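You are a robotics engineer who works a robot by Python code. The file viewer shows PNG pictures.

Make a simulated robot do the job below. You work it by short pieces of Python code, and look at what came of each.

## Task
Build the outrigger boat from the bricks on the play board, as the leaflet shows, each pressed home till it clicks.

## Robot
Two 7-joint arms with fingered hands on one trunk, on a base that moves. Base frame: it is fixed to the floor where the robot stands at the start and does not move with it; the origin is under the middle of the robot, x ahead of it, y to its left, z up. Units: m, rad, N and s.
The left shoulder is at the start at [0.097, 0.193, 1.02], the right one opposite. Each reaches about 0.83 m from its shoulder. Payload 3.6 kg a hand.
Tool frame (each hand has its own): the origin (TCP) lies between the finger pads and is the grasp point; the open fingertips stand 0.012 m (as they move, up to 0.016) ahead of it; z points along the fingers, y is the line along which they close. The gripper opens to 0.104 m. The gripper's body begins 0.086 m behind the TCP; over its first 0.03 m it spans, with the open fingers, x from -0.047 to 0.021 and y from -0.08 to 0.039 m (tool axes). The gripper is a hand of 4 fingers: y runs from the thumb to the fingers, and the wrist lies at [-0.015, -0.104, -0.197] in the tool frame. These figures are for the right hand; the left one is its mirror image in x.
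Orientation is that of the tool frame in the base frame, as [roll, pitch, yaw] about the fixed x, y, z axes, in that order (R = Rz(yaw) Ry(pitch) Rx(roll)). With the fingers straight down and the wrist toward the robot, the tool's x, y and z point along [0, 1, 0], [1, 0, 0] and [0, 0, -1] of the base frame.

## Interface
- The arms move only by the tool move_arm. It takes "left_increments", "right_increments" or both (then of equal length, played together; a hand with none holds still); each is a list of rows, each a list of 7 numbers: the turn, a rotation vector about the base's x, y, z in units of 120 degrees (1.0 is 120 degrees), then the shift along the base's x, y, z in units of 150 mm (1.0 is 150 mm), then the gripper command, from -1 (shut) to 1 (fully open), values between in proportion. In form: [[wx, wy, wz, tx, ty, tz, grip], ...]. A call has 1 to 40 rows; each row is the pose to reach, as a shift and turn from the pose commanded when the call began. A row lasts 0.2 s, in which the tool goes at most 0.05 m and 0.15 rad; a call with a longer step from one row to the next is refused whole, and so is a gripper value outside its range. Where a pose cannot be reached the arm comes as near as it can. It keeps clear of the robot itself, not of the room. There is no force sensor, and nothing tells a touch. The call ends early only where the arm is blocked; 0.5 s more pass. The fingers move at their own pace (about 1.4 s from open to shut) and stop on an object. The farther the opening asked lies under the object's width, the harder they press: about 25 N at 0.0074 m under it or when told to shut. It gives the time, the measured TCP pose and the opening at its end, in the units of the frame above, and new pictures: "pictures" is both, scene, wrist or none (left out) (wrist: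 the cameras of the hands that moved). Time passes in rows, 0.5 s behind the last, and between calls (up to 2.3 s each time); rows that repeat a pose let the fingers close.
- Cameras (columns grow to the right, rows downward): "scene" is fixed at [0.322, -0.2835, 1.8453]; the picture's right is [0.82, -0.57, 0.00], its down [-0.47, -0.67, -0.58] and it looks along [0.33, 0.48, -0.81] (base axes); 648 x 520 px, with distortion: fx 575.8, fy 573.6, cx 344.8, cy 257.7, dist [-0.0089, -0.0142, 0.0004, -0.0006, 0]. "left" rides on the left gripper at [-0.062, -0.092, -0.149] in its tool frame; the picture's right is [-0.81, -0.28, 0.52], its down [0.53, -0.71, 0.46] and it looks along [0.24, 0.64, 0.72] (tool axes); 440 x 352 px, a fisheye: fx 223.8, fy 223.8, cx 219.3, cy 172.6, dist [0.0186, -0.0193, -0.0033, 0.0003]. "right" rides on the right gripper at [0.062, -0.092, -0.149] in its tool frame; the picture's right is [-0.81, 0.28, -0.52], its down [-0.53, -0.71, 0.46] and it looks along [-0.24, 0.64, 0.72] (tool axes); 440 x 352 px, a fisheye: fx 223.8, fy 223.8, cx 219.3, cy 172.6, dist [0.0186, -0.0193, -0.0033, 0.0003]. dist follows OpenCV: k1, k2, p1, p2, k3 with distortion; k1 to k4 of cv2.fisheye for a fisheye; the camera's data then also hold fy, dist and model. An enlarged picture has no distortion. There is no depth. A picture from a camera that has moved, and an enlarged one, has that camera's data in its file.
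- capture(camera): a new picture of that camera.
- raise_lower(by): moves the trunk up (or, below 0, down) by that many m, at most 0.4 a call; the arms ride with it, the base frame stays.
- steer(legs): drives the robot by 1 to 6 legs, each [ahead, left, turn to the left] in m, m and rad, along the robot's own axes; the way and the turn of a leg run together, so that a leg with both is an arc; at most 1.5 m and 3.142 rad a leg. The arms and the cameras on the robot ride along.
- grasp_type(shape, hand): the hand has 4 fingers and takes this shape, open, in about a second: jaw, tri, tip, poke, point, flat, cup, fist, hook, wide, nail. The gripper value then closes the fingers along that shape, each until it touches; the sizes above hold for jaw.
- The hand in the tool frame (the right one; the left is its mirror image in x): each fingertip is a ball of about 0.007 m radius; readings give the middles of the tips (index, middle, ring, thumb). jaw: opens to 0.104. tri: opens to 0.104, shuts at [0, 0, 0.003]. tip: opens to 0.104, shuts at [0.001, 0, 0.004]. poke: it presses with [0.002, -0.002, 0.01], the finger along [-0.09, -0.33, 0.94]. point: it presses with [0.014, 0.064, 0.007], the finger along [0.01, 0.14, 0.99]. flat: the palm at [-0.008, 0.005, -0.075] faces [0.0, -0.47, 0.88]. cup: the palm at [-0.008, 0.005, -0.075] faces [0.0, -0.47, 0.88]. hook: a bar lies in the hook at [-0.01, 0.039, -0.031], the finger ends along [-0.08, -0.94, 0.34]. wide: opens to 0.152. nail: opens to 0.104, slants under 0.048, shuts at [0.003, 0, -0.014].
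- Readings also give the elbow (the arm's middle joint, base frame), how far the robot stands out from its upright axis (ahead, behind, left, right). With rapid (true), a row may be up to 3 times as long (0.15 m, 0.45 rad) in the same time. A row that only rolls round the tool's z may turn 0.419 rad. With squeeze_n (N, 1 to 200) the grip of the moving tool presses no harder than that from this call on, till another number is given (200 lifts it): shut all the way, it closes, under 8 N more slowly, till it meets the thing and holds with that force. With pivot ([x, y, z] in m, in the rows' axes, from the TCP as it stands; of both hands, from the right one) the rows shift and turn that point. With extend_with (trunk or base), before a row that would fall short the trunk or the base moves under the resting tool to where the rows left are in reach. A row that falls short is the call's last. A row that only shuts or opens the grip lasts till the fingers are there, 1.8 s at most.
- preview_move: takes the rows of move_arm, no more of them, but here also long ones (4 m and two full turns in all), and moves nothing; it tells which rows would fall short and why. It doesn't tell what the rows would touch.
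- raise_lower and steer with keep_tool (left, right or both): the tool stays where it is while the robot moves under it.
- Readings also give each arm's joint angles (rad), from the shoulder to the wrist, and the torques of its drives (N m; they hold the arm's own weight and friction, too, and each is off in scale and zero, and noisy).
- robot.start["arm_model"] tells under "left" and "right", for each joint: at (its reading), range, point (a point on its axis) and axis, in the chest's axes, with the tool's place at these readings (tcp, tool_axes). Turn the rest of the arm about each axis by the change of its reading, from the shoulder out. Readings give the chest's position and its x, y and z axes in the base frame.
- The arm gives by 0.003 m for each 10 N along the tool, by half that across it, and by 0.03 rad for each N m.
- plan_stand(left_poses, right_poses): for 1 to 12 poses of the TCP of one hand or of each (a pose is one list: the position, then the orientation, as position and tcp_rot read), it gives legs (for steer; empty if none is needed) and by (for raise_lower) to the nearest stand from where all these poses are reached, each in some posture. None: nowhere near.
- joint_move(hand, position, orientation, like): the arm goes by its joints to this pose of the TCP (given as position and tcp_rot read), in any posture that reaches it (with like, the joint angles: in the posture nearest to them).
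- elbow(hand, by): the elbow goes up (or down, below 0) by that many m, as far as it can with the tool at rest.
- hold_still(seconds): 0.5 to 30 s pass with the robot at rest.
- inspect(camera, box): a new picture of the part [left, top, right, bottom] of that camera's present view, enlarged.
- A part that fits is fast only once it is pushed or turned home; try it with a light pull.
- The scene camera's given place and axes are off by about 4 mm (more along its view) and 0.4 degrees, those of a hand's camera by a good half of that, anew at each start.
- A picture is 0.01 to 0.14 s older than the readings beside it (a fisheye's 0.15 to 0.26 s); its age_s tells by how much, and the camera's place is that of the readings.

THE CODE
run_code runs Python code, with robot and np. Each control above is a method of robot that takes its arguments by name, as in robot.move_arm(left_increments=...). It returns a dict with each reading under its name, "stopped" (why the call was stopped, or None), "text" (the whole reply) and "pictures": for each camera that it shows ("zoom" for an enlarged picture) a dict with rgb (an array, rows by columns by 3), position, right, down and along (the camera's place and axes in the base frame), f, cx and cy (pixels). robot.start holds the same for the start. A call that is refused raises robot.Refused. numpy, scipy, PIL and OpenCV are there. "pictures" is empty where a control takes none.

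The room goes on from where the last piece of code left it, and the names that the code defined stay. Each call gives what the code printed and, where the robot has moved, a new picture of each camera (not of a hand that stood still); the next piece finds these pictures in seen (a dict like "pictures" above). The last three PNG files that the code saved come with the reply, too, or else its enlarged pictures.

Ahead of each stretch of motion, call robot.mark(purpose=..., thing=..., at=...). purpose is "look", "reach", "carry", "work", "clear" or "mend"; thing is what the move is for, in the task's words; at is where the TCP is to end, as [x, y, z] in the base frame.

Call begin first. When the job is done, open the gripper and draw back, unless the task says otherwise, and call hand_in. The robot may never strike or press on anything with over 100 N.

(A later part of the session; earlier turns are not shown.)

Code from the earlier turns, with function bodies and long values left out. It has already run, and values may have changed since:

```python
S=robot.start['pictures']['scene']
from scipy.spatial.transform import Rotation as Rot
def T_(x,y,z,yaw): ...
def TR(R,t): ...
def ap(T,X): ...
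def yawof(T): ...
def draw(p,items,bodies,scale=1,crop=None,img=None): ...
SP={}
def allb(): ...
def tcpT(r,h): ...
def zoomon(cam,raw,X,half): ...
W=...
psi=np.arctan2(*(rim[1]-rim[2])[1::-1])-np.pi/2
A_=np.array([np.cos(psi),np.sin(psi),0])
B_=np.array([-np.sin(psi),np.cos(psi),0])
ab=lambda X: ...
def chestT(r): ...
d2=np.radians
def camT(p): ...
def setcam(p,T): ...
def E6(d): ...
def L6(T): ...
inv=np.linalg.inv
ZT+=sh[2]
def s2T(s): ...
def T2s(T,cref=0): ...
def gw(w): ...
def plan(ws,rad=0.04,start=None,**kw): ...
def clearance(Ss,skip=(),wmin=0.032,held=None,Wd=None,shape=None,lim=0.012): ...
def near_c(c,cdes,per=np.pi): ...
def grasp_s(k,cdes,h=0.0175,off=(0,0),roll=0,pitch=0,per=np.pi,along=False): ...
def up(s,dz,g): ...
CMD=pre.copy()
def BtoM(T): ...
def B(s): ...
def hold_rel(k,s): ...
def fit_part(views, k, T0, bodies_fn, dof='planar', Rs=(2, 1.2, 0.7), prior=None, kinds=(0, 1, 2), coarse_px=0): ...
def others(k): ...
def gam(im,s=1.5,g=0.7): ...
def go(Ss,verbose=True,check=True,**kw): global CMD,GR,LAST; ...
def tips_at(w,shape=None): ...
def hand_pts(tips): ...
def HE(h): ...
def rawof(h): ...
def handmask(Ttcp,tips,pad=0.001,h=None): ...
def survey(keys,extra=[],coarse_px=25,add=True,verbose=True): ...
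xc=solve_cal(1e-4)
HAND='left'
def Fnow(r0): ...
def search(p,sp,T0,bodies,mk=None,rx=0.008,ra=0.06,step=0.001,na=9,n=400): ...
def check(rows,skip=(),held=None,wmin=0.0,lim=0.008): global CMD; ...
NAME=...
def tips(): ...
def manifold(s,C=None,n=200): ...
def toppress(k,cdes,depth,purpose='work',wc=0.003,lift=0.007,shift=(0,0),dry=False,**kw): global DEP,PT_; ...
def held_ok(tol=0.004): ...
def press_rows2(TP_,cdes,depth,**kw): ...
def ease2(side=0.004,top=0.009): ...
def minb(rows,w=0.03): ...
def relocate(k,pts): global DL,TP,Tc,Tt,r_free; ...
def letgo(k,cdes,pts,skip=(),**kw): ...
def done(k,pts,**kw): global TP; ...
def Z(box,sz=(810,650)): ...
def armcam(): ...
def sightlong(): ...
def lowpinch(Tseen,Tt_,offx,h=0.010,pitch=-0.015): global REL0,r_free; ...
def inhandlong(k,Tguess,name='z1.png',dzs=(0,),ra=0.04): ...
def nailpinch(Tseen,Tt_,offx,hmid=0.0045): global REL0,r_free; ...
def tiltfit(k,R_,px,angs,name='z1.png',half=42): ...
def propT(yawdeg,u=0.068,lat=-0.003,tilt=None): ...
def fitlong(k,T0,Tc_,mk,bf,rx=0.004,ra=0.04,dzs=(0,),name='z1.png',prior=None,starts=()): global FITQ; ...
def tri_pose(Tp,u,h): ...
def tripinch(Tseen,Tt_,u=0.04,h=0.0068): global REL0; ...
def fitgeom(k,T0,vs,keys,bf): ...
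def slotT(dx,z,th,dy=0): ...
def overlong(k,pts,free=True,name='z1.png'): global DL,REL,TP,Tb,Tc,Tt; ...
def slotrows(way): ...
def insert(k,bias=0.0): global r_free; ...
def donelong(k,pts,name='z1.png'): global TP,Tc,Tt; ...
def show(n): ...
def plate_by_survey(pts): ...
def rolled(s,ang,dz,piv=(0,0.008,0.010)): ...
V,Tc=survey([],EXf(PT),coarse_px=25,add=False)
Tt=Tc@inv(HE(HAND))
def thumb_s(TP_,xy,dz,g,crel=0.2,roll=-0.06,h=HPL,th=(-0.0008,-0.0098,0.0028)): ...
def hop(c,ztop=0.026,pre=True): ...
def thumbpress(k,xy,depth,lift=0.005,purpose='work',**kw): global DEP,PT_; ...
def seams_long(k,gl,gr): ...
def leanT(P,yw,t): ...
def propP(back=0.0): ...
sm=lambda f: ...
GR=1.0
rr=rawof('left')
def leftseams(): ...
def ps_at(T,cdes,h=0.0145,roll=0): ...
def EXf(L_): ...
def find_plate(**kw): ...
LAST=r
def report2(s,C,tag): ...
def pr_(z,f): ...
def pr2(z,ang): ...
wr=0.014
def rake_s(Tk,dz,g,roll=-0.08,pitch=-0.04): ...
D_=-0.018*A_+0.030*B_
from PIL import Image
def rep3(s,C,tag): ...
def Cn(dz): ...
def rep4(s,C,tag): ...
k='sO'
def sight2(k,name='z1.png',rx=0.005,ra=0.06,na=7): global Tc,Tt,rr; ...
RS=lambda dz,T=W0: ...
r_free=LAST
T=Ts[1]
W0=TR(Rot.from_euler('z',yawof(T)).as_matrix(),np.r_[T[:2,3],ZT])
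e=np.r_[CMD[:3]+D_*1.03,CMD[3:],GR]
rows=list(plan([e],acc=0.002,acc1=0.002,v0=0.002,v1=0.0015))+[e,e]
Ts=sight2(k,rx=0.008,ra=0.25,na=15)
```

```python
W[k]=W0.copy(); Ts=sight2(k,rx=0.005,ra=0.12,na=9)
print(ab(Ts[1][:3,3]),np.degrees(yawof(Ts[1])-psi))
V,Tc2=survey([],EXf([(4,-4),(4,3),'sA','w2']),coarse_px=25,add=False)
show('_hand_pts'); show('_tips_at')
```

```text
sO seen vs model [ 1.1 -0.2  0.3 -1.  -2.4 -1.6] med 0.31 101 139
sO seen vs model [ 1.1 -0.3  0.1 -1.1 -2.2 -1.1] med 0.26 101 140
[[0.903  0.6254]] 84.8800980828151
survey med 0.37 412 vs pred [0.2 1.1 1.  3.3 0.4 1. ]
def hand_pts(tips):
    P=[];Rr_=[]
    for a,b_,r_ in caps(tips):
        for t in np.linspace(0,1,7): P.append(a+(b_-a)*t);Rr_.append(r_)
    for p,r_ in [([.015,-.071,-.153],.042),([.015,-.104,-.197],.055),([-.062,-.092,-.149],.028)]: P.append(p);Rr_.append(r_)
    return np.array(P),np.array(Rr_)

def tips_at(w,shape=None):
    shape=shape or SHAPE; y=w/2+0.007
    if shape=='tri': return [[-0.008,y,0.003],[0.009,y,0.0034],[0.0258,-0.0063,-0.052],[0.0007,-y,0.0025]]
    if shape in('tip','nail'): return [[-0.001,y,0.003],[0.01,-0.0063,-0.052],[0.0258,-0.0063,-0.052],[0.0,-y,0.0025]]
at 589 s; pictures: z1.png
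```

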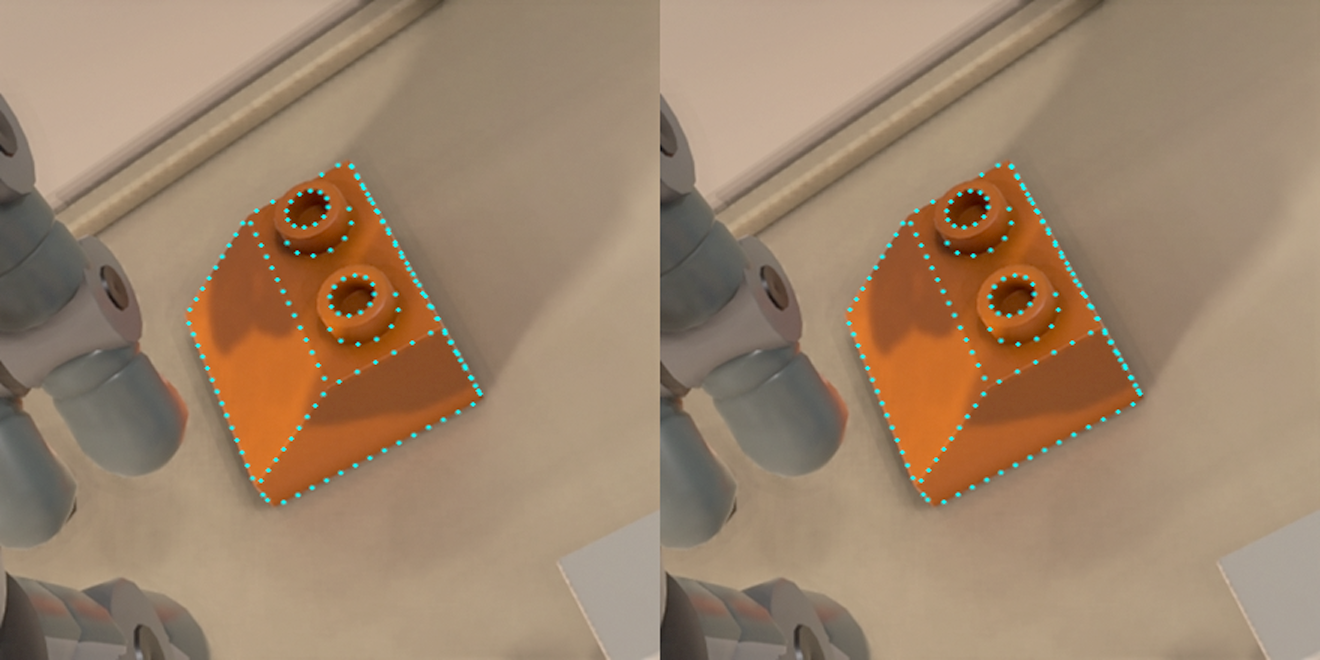

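```python
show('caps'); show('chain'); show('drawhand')
T=Ts[1]; W0=TR(Rot.from_euler('z',yawof(T)).as_matrix(),np.r_[T[:2,3],ZT]); W[k]=W0.copy()
p=zoomon('scene',S,tcpT(LAST,'left')[:3,3]+[0,0,0.03],45); Image.fromarray(gam(p['rgb'])).save('a.png')
for w_ in(0.014,0.03,0.036,0.044,0.06,0.08,0.104):
    P,R_=hand_pts(tips_at(w_)); m=P[:,2]>-0.12; i=np.argmax((P[:,1]+R_)*m); j=np.argmin(np.where(P[:,2]>-0.06,P[:,1]-R_,9))
    print(w_,'ymax %.1f'%((P[i,1]+R_[i])*1e3),(P[i]*1e3).round(0),R_[i],'thumb min %.1f'%((P[j,1]-R_[j])*1e3),(P[j]*1e3).round(0))
```

```text
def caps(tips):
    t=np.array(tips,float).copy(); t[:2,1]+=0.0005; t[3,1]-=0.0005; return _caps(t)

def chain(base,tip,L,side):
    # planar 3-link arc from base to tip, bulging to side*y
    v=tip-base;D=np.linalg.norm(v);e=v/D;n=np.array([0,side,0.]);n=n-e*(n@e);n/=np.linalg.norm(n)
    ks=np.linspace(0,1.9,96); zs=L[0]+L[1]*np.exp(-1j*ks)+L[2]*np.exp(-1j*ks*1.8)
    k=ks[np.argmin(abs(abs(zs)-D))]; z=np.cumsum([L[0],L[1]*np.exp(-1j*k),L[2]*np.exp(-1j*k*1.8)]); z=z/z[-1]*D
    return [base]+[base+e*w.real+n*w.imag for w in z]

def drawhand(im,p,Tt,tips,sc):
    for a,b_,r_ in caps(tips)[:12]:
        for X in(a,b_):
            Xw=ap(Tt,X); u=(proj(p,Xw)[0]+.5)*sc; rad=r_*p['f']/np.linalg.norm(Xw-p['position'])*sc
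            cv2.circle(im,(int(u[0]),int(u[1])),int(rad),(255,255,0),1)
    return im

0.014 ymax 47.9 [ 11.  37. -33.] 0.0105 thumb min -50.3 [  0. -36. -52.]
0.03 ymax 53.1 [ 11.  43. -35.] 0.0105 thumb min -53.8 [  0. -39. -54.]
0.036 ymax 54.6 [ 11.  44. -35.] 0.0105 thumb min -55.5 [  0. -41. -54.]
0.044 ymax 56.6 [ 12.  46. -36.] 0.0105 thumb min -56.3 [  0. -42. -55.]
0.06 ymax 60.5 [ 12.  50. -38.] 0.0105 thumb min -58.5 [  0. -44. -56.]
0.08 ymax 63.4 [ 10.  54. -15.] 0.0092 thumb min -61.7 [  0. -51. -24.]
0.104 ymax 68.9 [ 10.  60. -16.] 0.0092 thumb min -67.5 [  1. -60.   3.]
at 589 s; pictures: a.png
```

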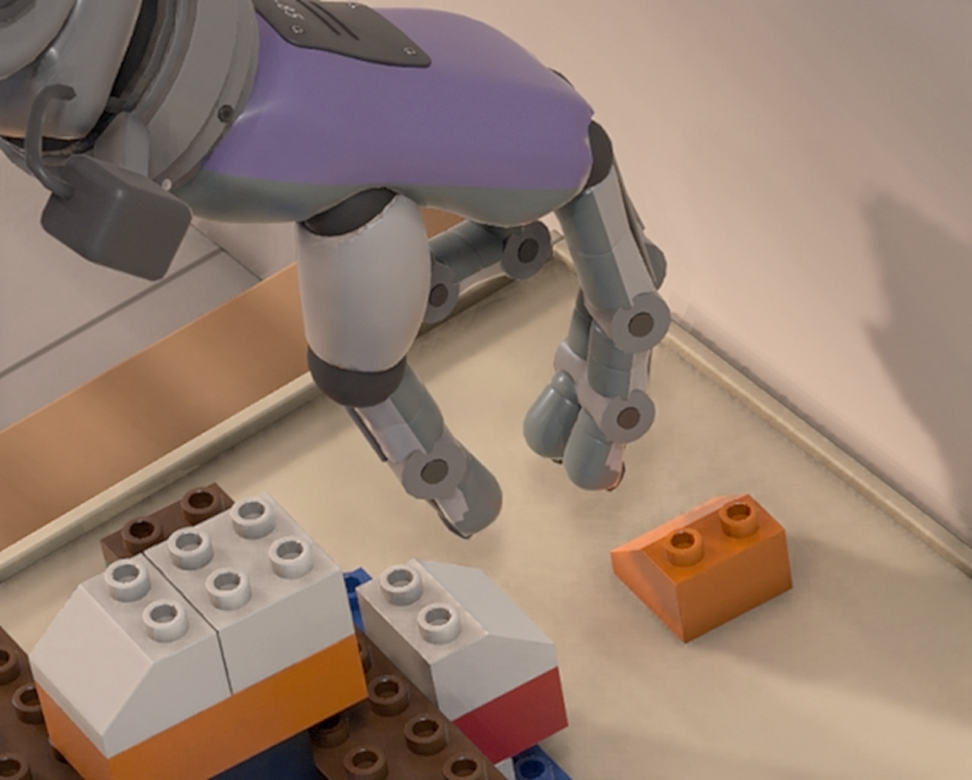

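```python
def hook_s(Tk,xyz,w,roll,pitch,dc=0):
    c=near_c(yawof(Tk)+np.pi/2,psi,np.pi)+dc; R_=s2T(np.r_[0,0,0,c,roll,pitch])[:3,:3]
    return np.r_[ap(Tk,xyz)-R_@np.array([-0.0083,w/2+0.0065,0.0038]),c,roll,pitch,gw(w)]
def tipsin(s,Tk,w): return (ap(inv(Tk)@s2T(s),np.array(tips_at(w)))*1e3).round(1)[[0,1,3]].tolist()
for w_ in(0.036,0.04,0.044):
  for pitch in(-0.15,-0.22,-0.3):
    for roll in(-0.1,):
        s=hook_s(W0,[-0.004,-0.0242,0.0205],w_,roll,pitch)
        print(w_,pitch,roll,clearance([s],wmin=0,lim=0.03),tipsin(s,W0,w_))
print()
for da,db in((0.008,0),(0.011,0),(0.014,0),(0.011,0.005),(0.011,0.01)):
  Tn=T_(*(-da*A_+db*B_),0)@W0; W[k]=Tn
  for w_ in(0.038,):
    for pitch in(0,-0.05):
      for roll in(-0.12,0):
        s=np.r_[grasp_s(k,-5,0.013,(-0.0045,0),roll,pitch),gw(w_)]
        print(da,db,w_,pitch,roll,clearance([s],wmin=0,lim=0.02),tipsin(s,Tn,w_))
W[k]=W0.copy()
```

```text
0.036 -0.15 -0.1 {'wall': -0.3, 'plate': 26.1, 'r4b': 19.9, 'w2': 24.7, 'sA': 14.4, 'sO': 1.7} [[-3.6, -24.6, 21.3], [13.3, -24.6, 19.2], [4.3, 24.9, 13.5]]
0.036 -0.22 -0.1 {'wall': 2.7, 'plate': 22.5, 'r4b': 17.2, 'w2': 14.7, 'sA': 12.1, 'sB': 22.0, 'sO': 1.2} [[-3.6, -24.5, 21.4], [13.3, -24.6, 19.3], [4.0, 24.4, 10.1]]
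0.036 -0.3 -0.1 {'wall': 6.1, 'plate': 18.7, 'r4b': 12.5, 'w2': 2.8, 'o4': 21.9, 'b_b': 27.8, 'sA': 10.2, 'sB': 7.2, 'sO': 0.3} [[-3.6, -24.4, 21.4], [13.3, -24.6, 19.3], [3.6, 23.5, 6.3]]
0.04 -0.15 -0.1 {'wall': 0.8, 'plate': 23.5, 'r4b': 17.8, 'w2': 24.3, 'sA': 13.0, 'sO': 1.9} [[-3.6, -24.6, 21.3], [13.3, -24.6, 19.2], [4.3, 28.9, 12.9]]
0.04 -0.22 -0.1 {'wall': 3.7, 'plate': 19.6, 'r4b': 15.8, 'w2': 14.3, 'b_b': 29.3, 'sA': 10.9, 'sB': 20.7, 'sO': 1.9} [[-3.6, -24.5, 21.4], [13.3, -24.6, 19.3], [3.9, 28.3, 9.2]]
0.04 -0.3 -0.1 {'wall': 6.6, 'plate': 15.7, 'w4a': 27.9, 'r4b': 11.4, 'g_c': 27.5, 'w2': 2.2, 'o4': 21.3, 'b_b': 25.1, 'sA': 9.2, 'sB': 5.8, 'sO': 1.8} [[-3.6, -24.4, 21.4], [13.3, -24.6, 19.3], [3.5, 27.3, 5.1]]
0.044 -0.15 -0.1 {'wall': 1.8, 'plate': 21.5, 'w4a': 29.9, 'r4b': 16.1, 'w2': 24.0, 'sA': 12.0, 'sO': 1.9} [[-3.6, -24.6, 21.3], [13.3, -24.6, 19.2], [4.2, 32.8, 12.3]]
0.044 -0.22 -0.1 {'wall': 4.8, 'plate': 17.2, 'w4a': 28.0, 'r4b': 14.5, 'w2': 13.9, 'b_b': 27.2, 'sA': 10.1, 'sB': 19.4, 'sO': 1.9} [[-3.6, -24.5, 21.4], [13.3, -24.6, 19.3], [3.8, 32.2, 8.4]]
0.044 -0.3 -0.1 {'wall': 7.1, 'plate': 13.1, 'w4a': 25.6, 'r4b': 10.7, 'g_c': 25.5, 'w2': 1.5, 'o4': 20.7, 'b_b': 23.0, 'sA': 8.6, 'sB': 4.5, 'sO': 1.8} [[-3.6, -24.4, 21.4], [13.3, -24.6, 19.3], [3.4, 31.1, 3.9]]

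0.008 0 0.038 0 -0.12 {'wall': 1.7, 'r4b': 11.7, 'sA': 8.5, 'sO': 2.8} [[-12.8, -26.0, 11.0], [4.0, -26.0, 8.5], [-4.1, 26.0, 10.4]]
0.008 0 0.038 0 0 {'wall': 2.0, 'r4b': 9.7, 'sA': 8.4, 'sO': 2.8} [[-12.5, -26.0, 10.0], [4.5, -26.0, 9.6], [-3.8, 26.0, 10.5]]
0.008 0 0.038 -0.05 -0.12 {'wall': 3.5, 'plate': 19.7, 'r4b': 10.4, 'sA': 6.3, 'sO': 2.6} [[-12.6, -26.1, 12.3], [4.2, -26.1, 9.8], [-4.3, 25.8, 9.1]]
0.008 0 0.038 -0.05 0 {'wall': 3.9, 'plate': 19.7, 'r4b': 8.2, 'sA': 5.1, 'sO': 2.6} [[-12.5, -26.1, 11.3], [4.5, -26.1, 10.9], [-3.8, 25.8, 9.2]]
0.011 0 0.038 0 -0.12 {'wall': 4.7, 'plate': 18.8, 'r4b': 9.1, 'sA': 6.3, 'sO': 2.8} [[-12.8, -26.0, 11.0], [4.0, -26.0, 8.5], [-4.1, 26.0, 10.4]]
0.011 0 0.038 0 0 {'wall': 5.0, 'plate': 18.9, 'r4b': 7.0, 'sA': 6.3, 'sO': 2.8} [[-12.5, -26.0, 10.0], [4.5, -26.0, 9.6], [-3.8, 26.0, 10.5]]
0.011 0 0.038 -0.05 -0.12 {'wall': 6.5, 'plate': 17.7, 'r4b': 8.0, 'sA': 4.2, 'sO': 2.6} [[-12.6, -26.1, 12.3], [4.2, -26.1, 9.8], [-4.3, 25.8, 9.1]]
0.011 0 0.038 -0.05 0 {'wall': 6.9, 'plate': 17.7, 'r4b': 5.6, 'sA': 3.2, 'sO': 2.6} [[-12.5, -26.1, 11.3], [4.5, -26.1, 10.9], [-3.8, 25.8, 9.2]]
0.014 0 0.038 0 -0.12 {'wall': 7.7, 'plate': 16.2, 'r4b': 6.6, 'sA': 4.4, 'sO': 2.8} [[-12.8, -26.0, 11.0], [4.0, -26.0, 8.5], [-4.1, 26.0, 10.4]]
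0.014 0 0.038 0 0 {'wall': 8.0, 'plate': 16.2, 'r4b': 4.4, 'sA': 3.7, 'sO': 2.8} [[-12.5, -26.0, 10.0], [4.5, -26.0, 9.6], [-3.8, 26.0, 10.5]]
0.014 0 0.038 -0.05 -0.12 {'wall': 9.5, 'plate': 15.2, 'r4b': 5.7, 'sA': 2.5, 'sO': 2.6} [[-12.6, -26.1, 12.3], [4.2, -26.1, 9.8], [-4.3, 25.8, 9.1]]
0.014 0 0.038 -0.05 0 {'wall': 9.9, 'plate': 15.3, 'w4a': 19.3, 'r4b': 3.1, 'sA': 1.3, 'sO': 2.6} [[-12.5, -26.1, 11.3], [4.5, -26.1, 10.9], [-3.8, 25.8, 9.2]]
0.011 0.005 0.038 0 -0.12 {'wall': 4.7, 'plate': 18.4, 'r4b': 12.2, 'sA': 10.0, 'sO': 2.8} [[-12.8, -26.0, 11.0], [4.0, -26.0, 8.5], [-4.1, 26.0, 10.4]]
0.011 0.005 0.038 0 0 {'wall': 5.0, 'plate': 18.5, 'r4b': 9.8, 'sA': 6.3, 'sO': 2.8} [[-12.5, -26.0, 10.0], [4.5, -26.0, 9.6], [-3.8, 26.0, 10.5]]
0.011 0.005 0.038 -0.05 -0.12 {'wall': 6.5, 'plate': 17.5, 'r4b': 11.3, 'sA': 8.3, 'sO': 2.6} [[-12.6, -26.1, 12.3], [4.2, -26.1, 9.8], [-4.3, 25.8, 9.1]]
0.011 0.005 0.038 -0.05 0 {'wall': 6.9, 'plate': 17.5, 'r4b': 8.7, 'sA': 3.0, 'sO': 2.6} [[-12.5, -26.1, 11.3], [4.5, -26.1, 10.9], [-3.8, 25.8, 9.2]]
0.011 0.01 0.038 0 -0.12 {'wall': 4.7, 'plate': 18.1, 'r4b': 15.9, 'sA': 14.2, 'sO': 2.8} [[-12.8, -26.0, 11.0], [4.0, -26.0, 8.5], [-4.1, 26.0, 10.4]]
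0.011 0.01 0.038 0 0 {'wall': 5.0, 'plate': 18.1, 'r4b': 13.3, 'sA': 8.6, 'sO': 2.8} [[-12.5, -26.0, 10.0], [4.5, -26.0, 9.6], [-3.8, 26.0, 10.5]]
0.011 0.01 0.038 -0.05 -0.12 {'wall': 6.5, 'plate': 17.1, 'r4b': 15.1, 'sA': 12.7, 'sO': 2.6} [[-12.6, -26.1, 12.3], [4.2, -26.1, 9.8], [-4.3, 25.8, 9.1]]
0.011 0.01 0.038 -0.05 0 {'wall': 6.9, 'plate': 17.2, 'r4b': 12.4, 'sA': 7.0, 'sO': 2.6} [[-12.5, -26.1, 11.3], [4.5, -26.1, 10.9], [-3.8, 25.8, 9.2]]
at 589 s; pictures: none, as the robot has not moved
```

```python
C=chestT(LAST)
def vee_s(Tk,w,roll,pitch,dc=-45,gap=0.002,z=0.0135):
    c=near_c(yawof(Tk)+np.pi/2,psi,np.pi)+d2(dc); R_=s2T(np.r_[0,0,0,c,roll,pitch])[:3,:3]
    tp=np.array(tips_at(w))[:2]; q=(tp@R_.T)@Tk[:3,:3]   # tips in brick axes, relative to the TCP
    o=np.array([-0.023-gap-q[0,0],-0.023-gap-q[1,1],z-q[:,2].mean()])
    return np.r_[ap(Tk,o),c,roll,pitch,gw(w)]
def bestm(s,C):
    Q,mg,el,cg=manifold(B(s)[:6],C,n=120); ok=(Q[:,5]<0)&(Q[:,4]>0)&(Q[:,1]>1.55)&(Q[:,0]<0.5)
    return round(float(mg[ok].max()),2) if ok.any() else -1
for dc in(-30,-38,-45):
  for w_ in(0.06,0.075,0.09):
    for roll,pitch in((0,0),(0.1,-0.04)):
        s=vee_s(W0,w_,roll,pitch,dc)
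        print(dc,w_,roll,pitch,clearance([s],wmin=0,lim=0.02),tipsin(s,W0,w_),bestm(s,C))
```

```text
-30 0.06 0 0 {'wall': 2.9, 'plate': 15.4, 'sO': 2.1} [[-25.0, -16.5, 13.7], [-10.3, -25.0, 13.3], [19.5, 43.2, 14.2]] 0.05
-30 0.06 0.1 -0.04 {'wall': 6.7, 'plate': 14.5, 'w2': 19.1, 'sO': 2.1} [[-25.0, -16.5, 12.9], [-10.3, -25.0, 14.1], [19.7, 43.1, 11.3]] 0.17
-30 0.075 0 0 {'wall': 7.5, 'plate': 4.1, 'sO': 2.1} [[-25.0, -16.5, 13.7], [-10.3, -25.0, 13.3], [27.0, 56.2, 14.2]] 0.09
-30 0.075 0.1 -0.04 {'wall': 10.7, 'plate': 2.2, 'w2': 19.1, 'sO': 2.1} [[-25.0, -16.5, 12.9], [-10.3, -25.0, 14.1], [27.2, 56.0, 10.7]] 0.18
-30 0.09 0 0 {'wall': 11.8, 'plate': -2.9, 'y6b': 19.9, 'g_c': 17.2, 'b_b': 17.4, 'sO': 2.1} [[-25.0, -16.5, 13.7], [-10.3, -25.0, 13.3], [34.5, 69.2, 14.2]] 0.06
-30 0.09 0.1 -0.04 {'wall': 13.5, 'plate': -4.8, 'y6b': 17.6, 'g_c': 15.1, 'b_b': 15.9, 'sB': 19.5, 'sO': 2.1} [[-25.0, -16.5, 12.9], [-10.3, -25.0, 14.1], [34.8, 69.0, 10.1]] 0.13
-38 0.06 0 0 {'wall': 3.9, 'sO': 2.1} [[-25.0, -14.5, 13.7], [-11.6, -25.0, 13.3], [27.4, 38.4, 14.2]] -1
-38 0.06 0.1 -0.04 {'wall': 8.0, 'plate': 19.1, 'sO': 2.1} [[-25.0, -14.5, 12.9], [-11.6, -25.0, 14.1], [27.5, 38.3, 11.3]] 0.04
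-38 0.075 0 0 {'wall': 8.0, 'plate': 9.1, 'sO': 2.1} [[-25.0, -14.5, 13.7], [-11.6, -25.0, 13.3], [36.6, 50.2, 14.2]] -1
-38 0.075 0.1 -0.04 {'wall': 11.6, 'plate': 7.9, 'sO': 2.1} [[-25.0, -14.5, 12.9], [-11.6, -25.0, 14.1], [36.8, 50.0, 10.7]] 0.03
-38 0.09 0 0 {'wall': 12.2, 'plate': 0.1, 'sO': 2.1} [[-25.0, -14.5, 13.7], [-11.6, -25.0, 13.3], [45.9, 62.1, 14.2]] -1
-38 0.09 0.1 -0.04 {'wall': 14.1, 'plate': -2.7, 'sO': 2.1} [[-25.0, -14.5, 12.9], [-11.6, -25.0, 14.1], [46.1, 61.8, 10.1]] 0.0
-45 0.06 0 0 {'wall': 0.8, 'sO': 2.2} [[-25.0, -13.0, 13.7], [-13.0, -25.0, 13.3], [33.5, 33.2, 14.2]] -1
-45 0.06 0.1 -0.04 {'wall': 9.2, 'sO': 2.2} [[-25.0, -13.0, 12.9], [-13.0, -25.0, 14.1], [33.6, 33.0, 11.3]] -1
-45 0.075 0 0 {'wall': 5.6, 'plate': 15.0, 'sO': 2.2} [[-25.0, -13.0, 13.7], [-13.0, -25.0, 13.3], [44.1, 43.8, 14.2]] -1
-45 0.075 0.1 -0.04 {'wall': 12.4, 'plate': 14.3, 'sO': 2.2} [[-25.0, -13.0, 12.9], [-13.0, -25.0, 14.1], [44.2, 43.6, 10.7]] -1
-45 0.09 0 0 {'wall': 10.4, 'plate': 6.7, 'sO': 2.2} [[-25.0, -13.0, 13.7], [-13.0, -25.0, 13.3], [54.7, 54.4, 14.2]] -1
-45 0.09 0.1 -0.04 {'wall': 14.6, 'plate': 5.2, 'sO': 2.2} [[-25.0, -13.0, 12.9], [-13.0, -25.0, 14.1], [54.9, 54.1, 10.1]] -1
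at 589 s; pictures: none, as the robot has not moved
```

```python
def sweep_s(Tk,w,roll,pitch,gap=0.0015,x=-0.006,zt=0.0108,dc=0):
    c=near_c(yawof(Tk)+np.pi/2,psi,np.pi)+d2(dc); R_=s2T(np.r_[0,0,0,c,roll,pitch])[:3,:3]
    tp=np.array(tips_at(w))[[0,1,3]]; q=(tp@R_.T)@Tk[:3,:3]
    o=np.array([x-q[:2,0].mean(),-0.023-gap-q[:2,1].max(),zt-q[2,2]])
    return np.r_[ap(Tk,o),c,roll,pitch,gw(w)]
for w_ in(0.054,0.058,0.062,0.066):
  for roll,pitch in((-0.12,-0.04),(-0.12,-0.07),(-0.16,-0.07),(-0.12,-0.1)):
    s=sweep_s(W0,w_,roll,pitch); s2=s.copy(); s2[6]=gw(0.032)
    print(w_,roll,pitch,clearance([s],wmin=0,lim=0.012),tipsin(s,W0,w_),'| shut',clearance([s2],wmin=0,lim=0.012,skip=[k]),tipsin(s2,W0,0.032),bestm(s,C))
```

```text
0.054 -0.12 -0.04 {'wall': 0.9, 'r4b': 4.9, 'sA': 5.2, 'sO': 1.8} [[-14.4, -24.5, 14.0], [2.4, -24.5, 11.6], [-6.0, 43.5, 10.8]] | shut {'wall': 6.3, 'r4b': 10.2, 'sA': 6.1} [[-14.5, -13.5, 13.6], [2.4, -13.5, 11.2], [-6.0, 32.5, 11.2]] 0.36
0.054 -0.12 -0.07 {'wall': 2.1, 'r4b': 4.3, 'sA': 3.9, 'sO': 1.8} [[-14.4, -24.5, 16.1], [2.4, -24.5, 13.6], [-6.3, 43.4, 10.8]] | shut {'wall': 7.4, 'r4b': 9.2, 'sA': 4.9} [[-14.5, -13.5, 15.3], [2.3, -13.6, 12.9], [-6.2, 32.4, 11.6]] 0.37
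0.054 -0.16 -0.07 {'wall': 2.0, 'r4b': 4.9, 'sA': 4.6, 'sO': 1.8} [[-14.4, -24.5, 16.4], [2.4, -24.5, 13.3], [-6.4, 43.4, 10.8]] | shut {'wall': 7.3, 'r4b': 10.0, 'sA': 5.9} [[-14.5, -13.5, 15.6], [2.2, -13.6, 12.5], [-6.3, 32.4, 11.6]] 0.32
0.054 -0.12 -0.1 {'wall': 3.4, 'r4b': 3.7, 'sA': 2.6, 'sO': 1.8} [[-14.4, -24.5, 18.1], [2.4, -24.5, 15.7], [-6.5, 43.2, 10.8]] | shut {'wall': 8.6, 'r4b': 8.4, 'sA': 3.7} [[-14.5, -13.6, 17.0], [2.3, -13.6, 14.6], [-6.4, 32.3, 11.9]] 0.39
0.058 -0.12 -0.04 {'wall': 1.9, 'plate': 10.2, 'r4b': 3.1, 'sA': 4.0, 'sO': 1.8} [[-14.4, -24.5, 14.2], [2.4, -24.5, 11.8], [-6.1, 47.5, 10.8]] | shut {'wall': 8.3, 'r4b': 8.6, 'sA': 4.9} [[-14.5, -11.5, 13.7], [2.4, -11.5, 11.3], [-6.0, 34.5, 11.3]] 0.35
0.058 -0.12 -0.07 {'wall': 3.2, 'plate': 10.1, 'r4b': 2.5, 'sA': 2.8, 'sO': 1.8} [[-14.4, -24.5, 16.3], [2.4, -24.5, 13.9], [-6.3, 47.4, 10.8]] | shut {'wall': 9.4, 'r4b': 7.7, 'sA': 3.7} [[-14.5, -11.5, 15.4], [2.3, -11.6, 13.0], [-6.2, 34.4, 11.7]] 0.39
0.058 -0.16 -0.07 {'wall': 3.0, 'plate': 10.1, 'r4b': 3.1, 'sA': 3.8, 'sO': 1.8} [[-14.4, -24.5, 16.7], [2.4, -24.5, 13.6], [-6.5, 47.4, 10.8]] | shut {'wall': 9.3, 'r4b': 8.5, 'sA': 4.8} [[-14.5, -11.5, 15.8], [2.2, -11.6, 12.7], [-6.3, 34.4, 11.7]] 0.3
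0.058 -0.12 -0.1 {'wall': 4.4, 'plate': 10.1, 'r4b': 1.9, 'sA': 1.5, 'sO': 1.8} [[-14.4, -24.5, 18.5], [2.4, -24.5, 16.1], [-6.6, 47.2, 10.8]] | shut {'wall': 10.6, 'r4b': 6.9, 'sA': 2.6} [[-14.6, -11.6, 17.2], [2.3, -11.6, 14.8], [-6.4, 34.3, 12.1]] 0.41
0.062 -0.12 -0.04 {'wall': 3.6, 'plate': 6.3, 'r4b': 1.5, 'sA': 2.5, 'sO': 1.8} [[-14.4, -24.5, 14.4], [2.4, -24.5, 11.9], [-6.1, 51.5, 10.8]] | shut {'wall': 10.3, 'r4b': 7.1, 'sA': 3.7} [[-14.5, -9.5, 13.8], [2.3, -9.5, 11.3], [-6.0, 36.5, 11.4]] 0.39
0.062 -0.12 -0.07 {'wall': 4.8, 'plate': 6.4, 'r4b': 1.0, 'sA': 1.4, 'sO': 1.8} [[-14.4, -24.5, 16.6], [2.4, -24.5, 14.2], [-6.4, 51.3, 10.8]] | shut {'wall': 11.4, 'r4b': 6.2, 'sA': 2.6} [[-14.5, -9.5, 15.6], [2.3, -9.6, 13.2], [-6.2, 36.4, 11.8]] 0.41
0.062 -0.16 -0.07 {'wall': 4.7, 'plate': 6.4, 'r4b': 1.7, 'sA': 3.0, 'sO': 1.8} [[-14.4, -24.5, 16.9], [2.4, -24.5, 13.8], [-6.5, 51.3, 10.8]] | shut {'wall': 11.3, 'r4b': 7.1, 'sA': 3.9} [[-14.5, -9.5, 15.9], [2.2, -9.6, 12.8], [-6.4, 36.4, 11.8]] 0.35
0.062 -0.12 -0.1 {'wall': 6.1, 'plate': 6.6, 'r4b': 0.5, 'sA': 0.6, 'sO': 1.8} [[-14.4, -24.5, 18.9], [2.4, -24.5, 16.5], [-6.6, 51.2, 10.8]] | shut {'r4b': 5.4, 'sA': 1.5} [[-14.6, -9.6, 17.4], [2.2, -9.6, 15.0], [-6.4, 36.2, 12.3]] 0.39
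0.066 -0.12 -0.04 {'wall': 4.6, 'plate': 2.6, 'r4b': 0.8, 'sA': 1.6, 'sO': 1.8} [[-14.4, -24.5, 14.5], [2.4, -24.5, 12.1], [-6.1, 55.5, 10.8]] | shut {'r4b': 5.7, 'sA': 2.5} [[-14.5, -7.5, 13.8], [2.3, -7.5, 11.4], [-6.0, 38.5, 11.5]] 0.41
0.066 -0.12 -0.07 {'wall': 5.8, 'plate': 2.7, 'r4b': 0.4, 'sA': 1.0, 'sO': 1.8} [[-14.4, -24.5, 16.9], [2.4, -24.5, 14.5], [-6.4, 55.3, 10.8]] | shut {'r4b': 4.9, 'sA': 1.4} [[-14.6, -7.5, 15.7], [2.3, -7.6, 13.3], [-6.2, 38.4, 12.0]] 0.43
0.066 -0.16 -0.07 {'wall': 5.7, 'plate': 2.7, 'r4b': 1.2, 'sA': 2.5, 'sO': 1.8} [[-14.4, -24.5, 17.2], [2.4, -24.5, 14.1], [-6.6, 55.3, 10.8]] | shut {'r4b': 5.8, 'sA': 3.1} [[-14.5, -7.5, 16.0], [2.2, -7.6, 12.9], [-6.4, 38.4, 12.0]] 0.33
0.066 -0.12 -0.1 {'wall': 7.1, 'plate': 2.9, 'w4a': 11.4, 'r4b': 0.1, 'sA': 0.5, 'sO': 1.8} [[-14.4, -24.5, 19.3], [2.4, -24.5, 16.8], [-6.7, 55.2, 10.8]] | shut {'r4b': 4.1, 'sA': 0.5} [[-14.6, -7.6, 17.6], [2.2, -7.6, 15.2], [-6.5, 38.2, 12.5]] 0.44
at 589 s; pictures: none, as the robot has not moved
```

```python
VE=dict(roll=0.1,pitch=-0.04,dc=-33,gap=0.002,z=0.0138); wv=0.066
def draw_rows(s0,Tk,d=0.0245,w1=0.046,n=5,ang=34):
    u=Tk[:3,:3]@[np.sin(d2(ang)),np.cos(d2(ang)),0]; ty=s2T(s0)[:3,1]; out=[]
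    for i,f in enumerate((0.14,0.38,0.64,0.86,1.0)):
        w_=wv+(w1-wv)*(i+1)/n; s=s0.copy(); s[:3]+=u*d*f+ty*(wv-w_)/2; s[6]=gw(w_); out.append(s)
    return out,u*(d-0.0028)
s0=vee_s(W0,wv,**VE); dr,dv=draw_rows(s0,W0)
print('start',clearance([s0],wmin=0,lim=0.02),tipsin(s0,W0,wv),bestm(s0,C))
print('draw',clearance(dr,wmin=0,lim=0.02,skip=[k]),bestm(dr[-1],C))
Tn=T_(*dv,0)@W0; print(ab(Tn[:3,3]),tipsin(dr[-1],Tn,0.046))
W[k]=Tn; s=np.r_[grasp_s(k,-5,0.013,(-0.0045,0),-0.12,0),gw(0.044)]; print('pinch',clearance([s],wmin=0,lim=0.02),bestm(s,C)); W[k]=W0.copy()
hv=up(B(s0),0.021,gw(wv)); a=np.r_[CMD[:2],hv[2]+0.003,CMD[3:],gw(wv)]; a[:3]-=0.002*A_
rows=plan([a,hv],0.008,acc=0.008); ws=np.minimum(wv,0.014+0.012*np.arange(len(rows))); rows[:,6]=[gw(x) for x in ws]; rows=np.vstack([rows,rows[-1:],rows[-1:]])
print(check(rows,lim=0.02)); print(np.c_[rows[:,:2]@np.c_[A_[:2],B_[:2]],rows[:,2]-ZT,np.degrees(rows[:,3]-psi),(rows[:,6]+1)*.052].round(3))
print(check(np.vstack([rows,[B(s0)],[B(x) for x in dr]]),skip=[k],lim=0.02))
```

```text
start {'wall': 8.9, 'plate': 11.5, 'sO': 2.1} [[-25.0, -15.8, 13.2], [-10.8, -25.0, 14.4], [26.0, 46.4, 11.3]] 0.13
draw {'wall': 10.7, 'plate': 7.8} 0.15
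[[0.8862 0.6391]] [[-23.4, -13.4, 13.2], [-9.2, -22.7, 14.4], [16.6, 32.0, 12.1]]
pinch {'wall': 9.0, 'plate': 10.2, 'r4b': 15.6, 'sA': 15.2, 'sO': 5.8} 0.32
(13, {'wall': 8.1, 'plate': 18.0, 'sO': 5.3}, 'every row is in reach')
[[  0.876   0.659   0.037  -5.181   0.014]
 [  0.876   0.657   0.039  -7.644   0.026]
 [  0.878   0.654   0.038 -11.409   0.038]
 [  0.88    0.65    0.038 -16.478   0.05 ]
 [  0.882   0.645   0.037 -21.901   0.062]
 [  0.884   0.641   0.037 -26.545   0.066]
 [  0.885   0.638   0.037 -30.407   0.066]
 [  0.886   0.635   0.036 -33.487   0.066]
 [  0.887   0.633   0.036 -35.785   0.066]
 [  0.888   0.632   0.036 -37.301   0.066]
 [  0.888   0.631   0.036 -38.044   0.066]
 [  0.888   0.631   0.036 -38.044   0.066]
 [  0.888   0.631   0.036 -38.044   0.066]]
(19, {'wall': 8.1, 'plate': 7.8}, 'every row is in reach')
at 589 s; pictures: scene
```

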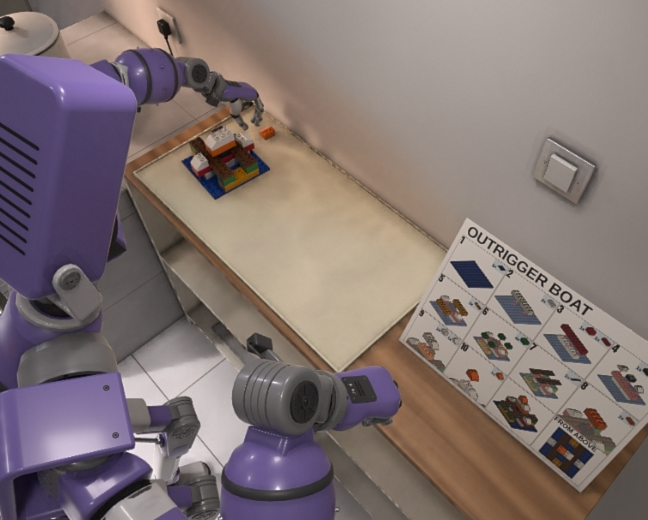

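```python
robot.mark(purpose='mend',thing=NAME[k],at=[float(v) for v in B(s0)[:3]])
go(rows); print(tips(),'F',Fnow(r_free))
Ts=sight2(k)
print('tips in brick',(ap(inv(Ts[1])@Tt,np.array(LAST['left_fingertips']))*1e3).round(1))
p=zoomon('scene',S,tcpT(LAST,'left')[:3,3]+[0,0,0.02],45); Image.fromarray(gam(p['rgb'])).save('a.png')
```

```text
n 13 err [ 0.   0.2 -0.6 -1.8 -0.1 -0.5] w 0.0665 stop None q [-0.98, 1.88, 1.0, 0.84, 2.58, -0.75, -1.22] el z 1.1297
[[-9.3, 40.3, 3.7], [9.0, 40.2, 3.8], [-0.3, -41.1, 3.1]] F [ 5.6 -0.5 -4.2]
sO seen vs model [-0.3 -0.3 -1.6 -0.7 -1.1 -3.4] med 0.30 88 120
sO seen vs model [-0.3  0.3 -0.9 -0.7 -1.1 -5.6] med 0.43 77 120
tips in brick [[-25.5 -15.3  33.2]
 [-10.2 -25.1  34.9]
 [ 24.8  10.1  93.4]
 [ 26.4  48.1  31.5]]
at 592 s; pictures: scene, left, z1.png, a.png
```

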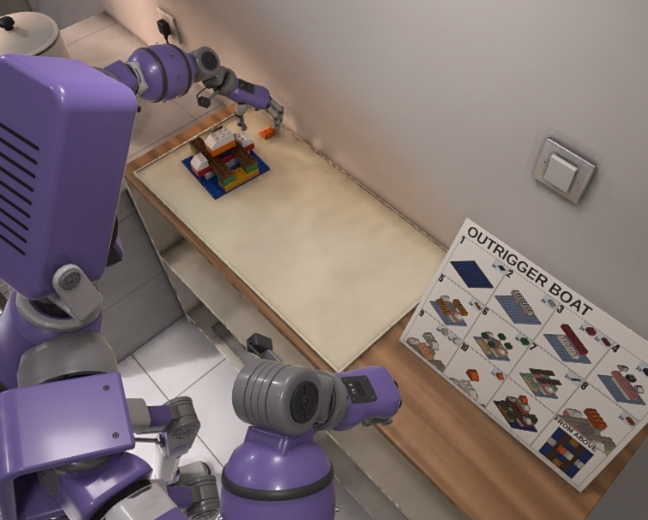

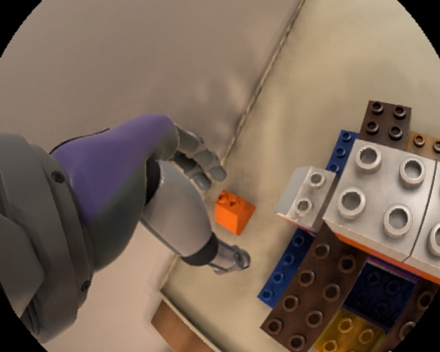

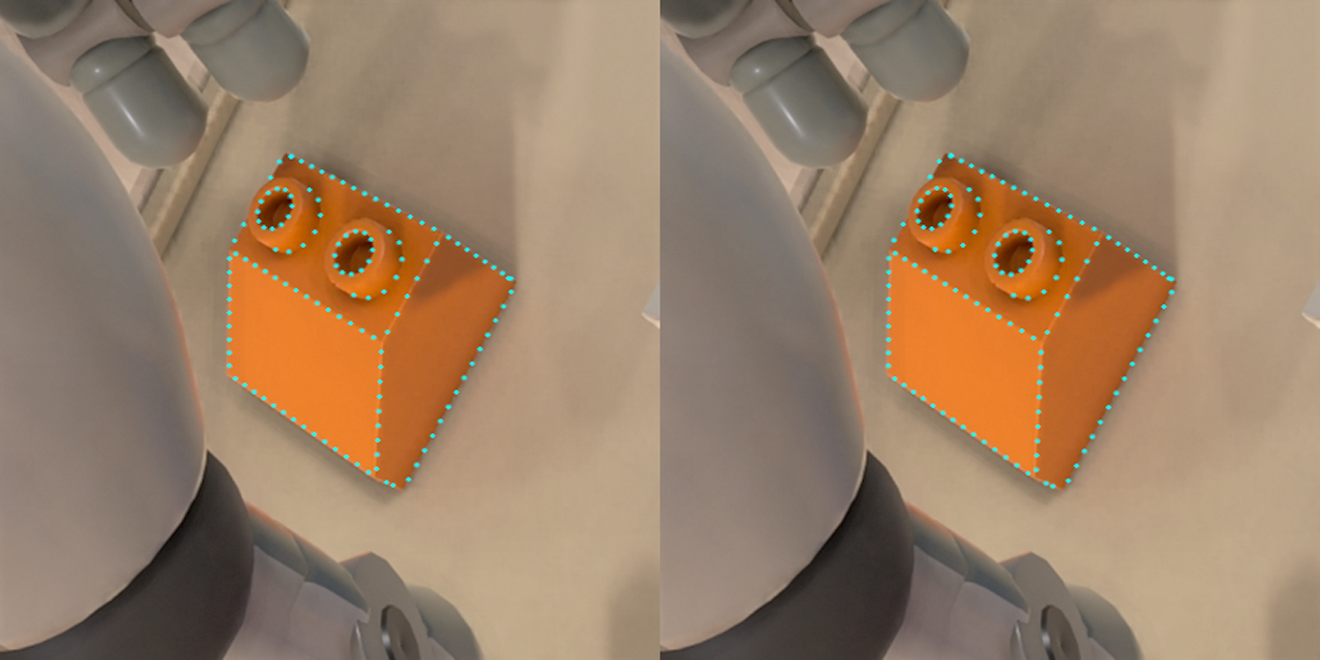

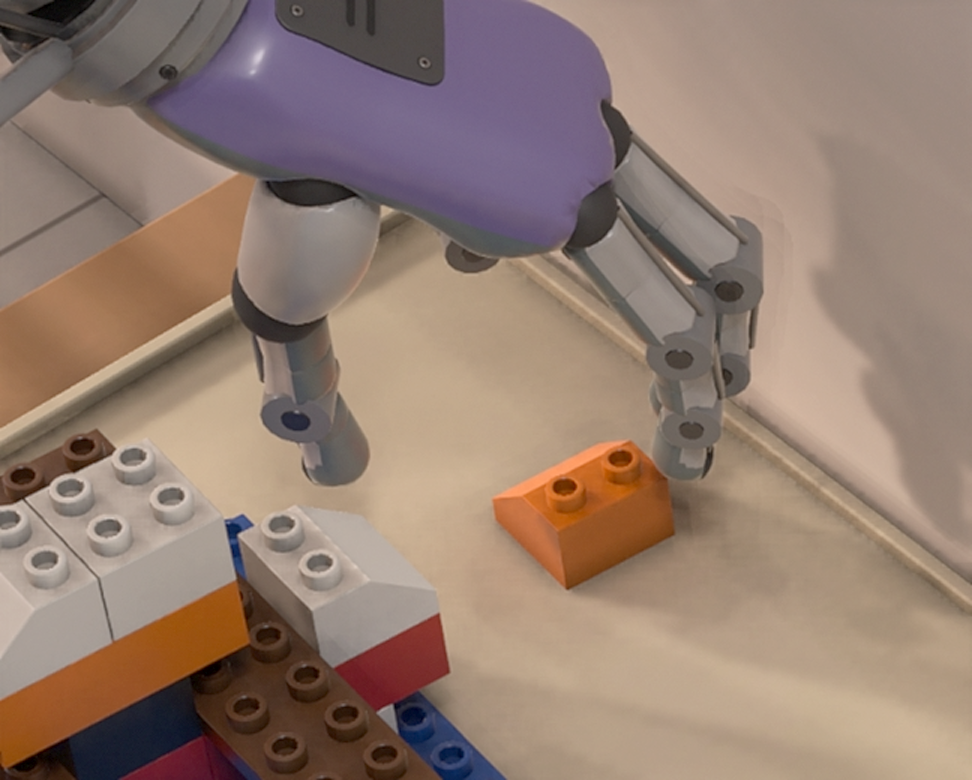

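```python
b0=B(s0); r_free=LAST
rows=[up(b0,z,gw(wv)) for z in(0.016,0.009,0.003,0.0005)]+[B(x) for x in dr]+[B(dr[-1])]*2
robot.mark(purpose='work',thing=NAME[k],at=[float(v) for v in rows[-1][:3]])
go(rows); print(tips(),'F',Fnow(r_free))
W[k]=T_(*dv,0)@W0
Ts=sight2(k,rx=0.007,ra=0.3,na=17)
print('tips in brick',(ap(inv(Ts[1])@Tt,np.array(LAST['left_fingertips']))*1e3).round(1), ab(Ts[1][:3,3]),np.degrees(yawof(Ts[1])-psi))
p=zoomon('scene',S,tcpT(LAST,'left')[:3,3]+[0,0,0.02],45); Image.fromarray(gam(p['rgb'])).save('a.png')
```

```text
n 11 err [ 0.4 -1.   0.5 -1.8 -0.1 -0.5] w 0.0464 stop None q [-1.05, 1.86, 1.02, 0.84, 2.64, -0.72, -1.28] el z 1.121
[[-9.1, 30.0, 4.0], [9.2, 29.6, 2.8], [-0.2, -30.1, 2.9]] F [ 1.5 -0.5 -1.6]
sO seen vs model [-1.9  0.5 -0.9 -0.7 -0.3 52.9] med 0.23 70 99
sO seen vs model [-1.9  0.8 -0.6 -0.8 -0.5 51.8] med 0.32 64 100
tips in brick [[-23.6 -12.1  12.6]
 [ -8.7 -22.4  15.5]
 [ 21.9   2.2  73.4]
 [ 19.1  31.1  12.2]] [[0.8852 0.6373]] 87.84882690018898
at 594 s; pictures: scene, left, z1.png, a.png
```

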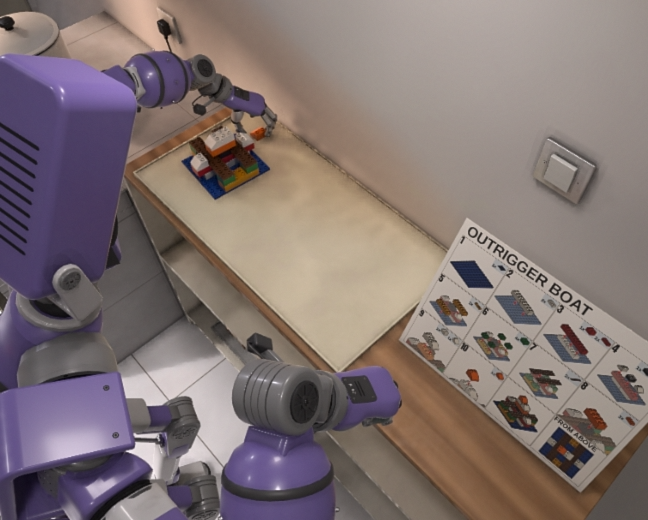

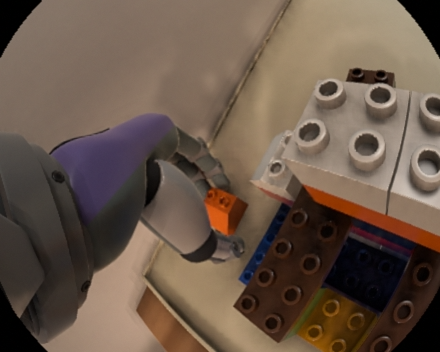

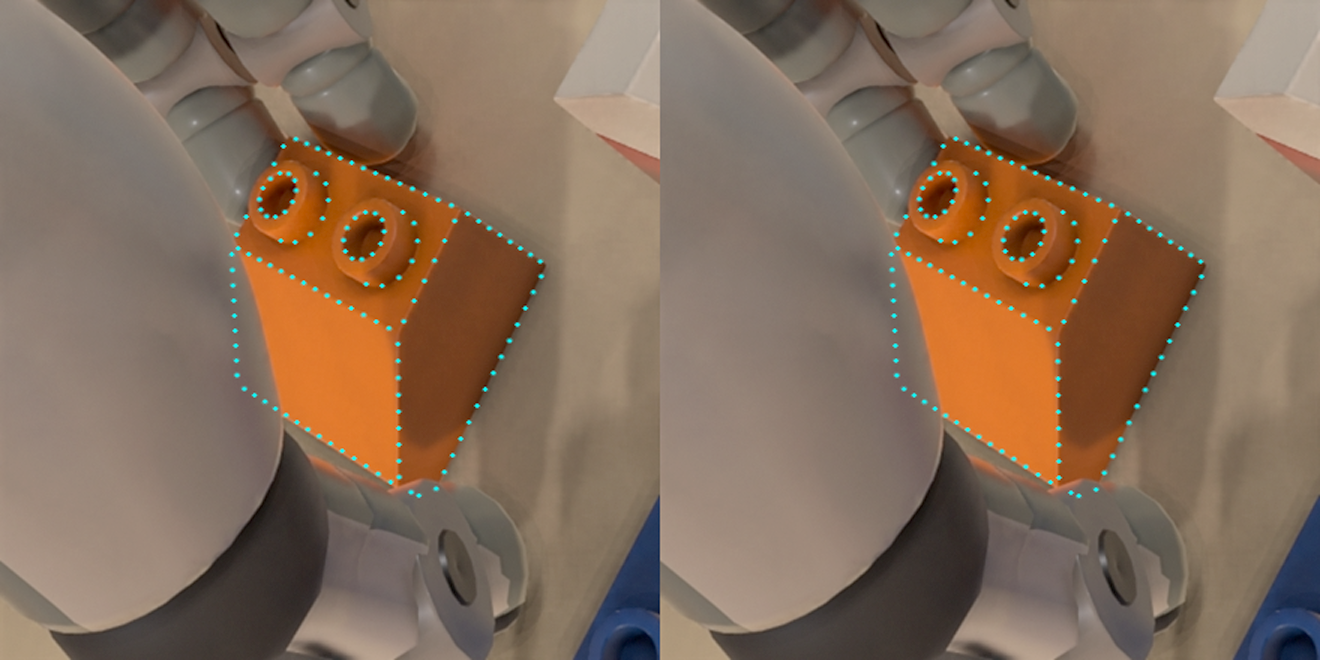

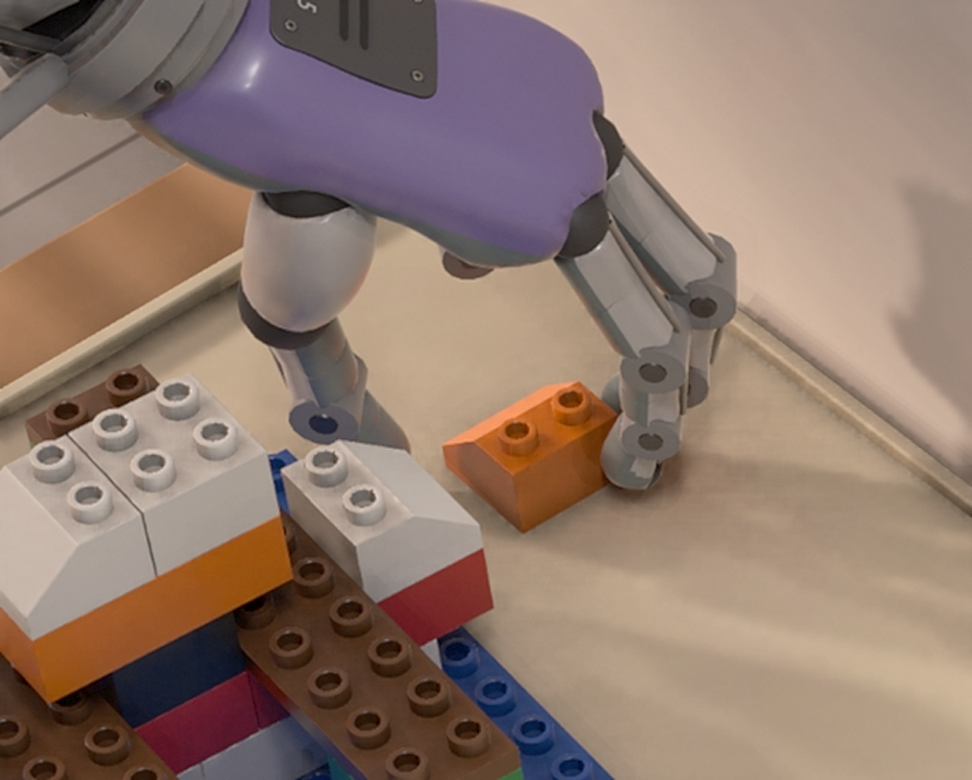

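```python
T=Ts[0]; v_=T[:3,3]-Tc[:3,3]; X=T[:3,3]+v_*(ZT-T[2,3])/v_[2]; print((X-T[:3,3])*1e3)
W[k]=TR(Rot.from_euler('z',yawof(T)).as_matrix(),np.r_[(X[:2]+Ts[1][:2,3])/2,ZT]); W2=W[k].copy()
GP=dict(k=k,cdes=-5,h=0.0135,off=(-0.0045,0),roll=-0.12,pitch=0,per=np.pi,along=False,w=0.046)
gm=grasp_s(k,-5,0.0135,(-0.0045,0),-0.12,0); g=B(gm); REL0=hold_rel(k,gm)
c0=np.r_[CMD,GR]; ty=s2T(CMD)[:3,1].copy(); ty[2]=0
rows=[]
for f,bul in((0.0,0.004),(0.16,0.0062),(0.36,0.0055),(0.57,0.0036),(0.77,0.0016),(0.93,0.0),(1,0),(1,0),(1,0)):
    s=c0.copy(); s[:6]+=(g-CMD)*f; s[:3]+=bul*(W2[:3,:3]@[-0.62,-0.78,0]); s[2]+=0.002*np.sin(np.pi*f); rows.append(s)
rows=np.array(rows)
for s in rows[:-2]:
    sm_=np.r_[T2s(BtoM(s2T(s)),s[3]),s[6]]; print(clearance([sm_],wmin=0,lim=0.012),tipsin(sm_,W2,0.046))
print(check(rows))
```

```text
[-0.7775 -0.0904  0.9231]
{'plate': 11.3, 'sO': 1.9} [[-24.7, -16.5, 13.1], [-11.0, -26.4, 14.4], [17.7, 26.8, 12.1]]
{'sO': 2.6} [[-25.1, -21.5, 13.8], [-10.4, -30.0, 14.5], [12.8, 25.9, 12.9]]
{'wall': 11.2, 'sO': 3.8} [[-23.0, -24.7, 14.3], [-7.4, -31.4, 14.3], [8.5, 27.1, 13.5]]
{'wall': 9.7, 'plate': 10.6, 'sO': 4.9} [[-19.8, -26.8, 14.1], [-3.5, -31.4, 13.3], [4.6, 28.7, 13.4]]
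{'wall': 9.5, 'plate': 9.4, 'sO': 5.6} [[-16.5, -28.3, 13.2], [0.3, -30.8, 11.6], [0.8, 29.8, 12.5]]
{'wall': 10.2, 'plate': 8.6, 'sO': 6.5} [[-13.6, -29.2, 12.0], [3.2, -29.9, 9.9], [-2.3, 30.4, 11.5]]
{'wall': 10.2, 'plate': 8.9, 'r4b': 11.2, 'sA': 11.0, 'sO': 6.8} [[-12.8, -30.0, 11.5], [4.0, -30.0, 9.0], [-4.1, 30.0, 10.9]]
(9, {'sO': 1.9}, 'every row is in reach')
at 594 s; pictures: scene
```

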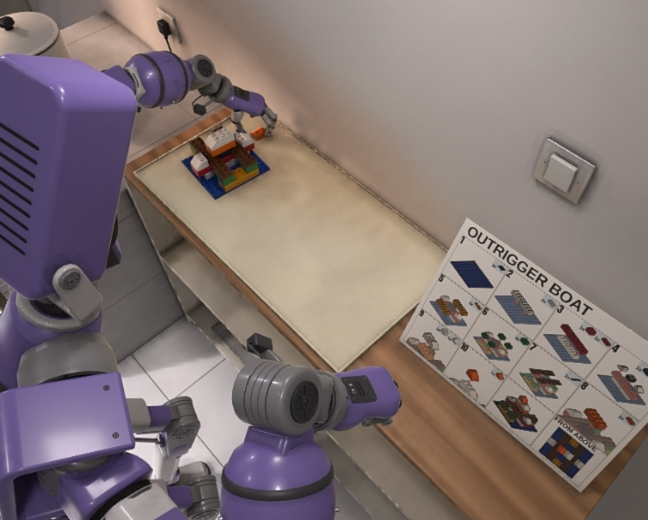

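```python
robot.mark(purpose='reach',thing=NAME[k],at=[float(v) for v in g[:3]])
go(rows); print(tips())
Ts=sight2(k,rx=0.004,ra=0.09,na=7)
for T in Ts: print('tips in brick',(ap(inv(T)@Tt,np.array(LAST['left_fingertips']))*1e3).round(1)[[0,1,3]].tolist())
```

```text
n 9 err [ 0.6  0.6  1.   0.4  1.  -1.4] w 0.0465 stop None q [-0.78, 1.86, 0.66, 1.04, 2.34, -0.44, -0.29] el z 1.1451
[[-9.1, 30.0, 4.0], [9.2, 29.6, 2.8], [-0.2, -30.1, 2.9]]
sO seen vs model [ 0.7 -0.6  1.  -0.1  0.1  6.5] med 0.23 79 104
sO seen vs model [ 0.8 -0.8  0.7 -0.1  0.2  6.5] med 0.29 77 104
tips in brick [[-14.7, -28.9, 10.8], [3.6, -28.6, 9.8], [-5.3, 31.2, 10.8]]
tips in brick [[-14.8, -28.7, 11.1], [3.5, -28.4, 10.1], [-5.3, 31.4, 11.0]]
at 596 s; pictures: scene, left, z1.png
```

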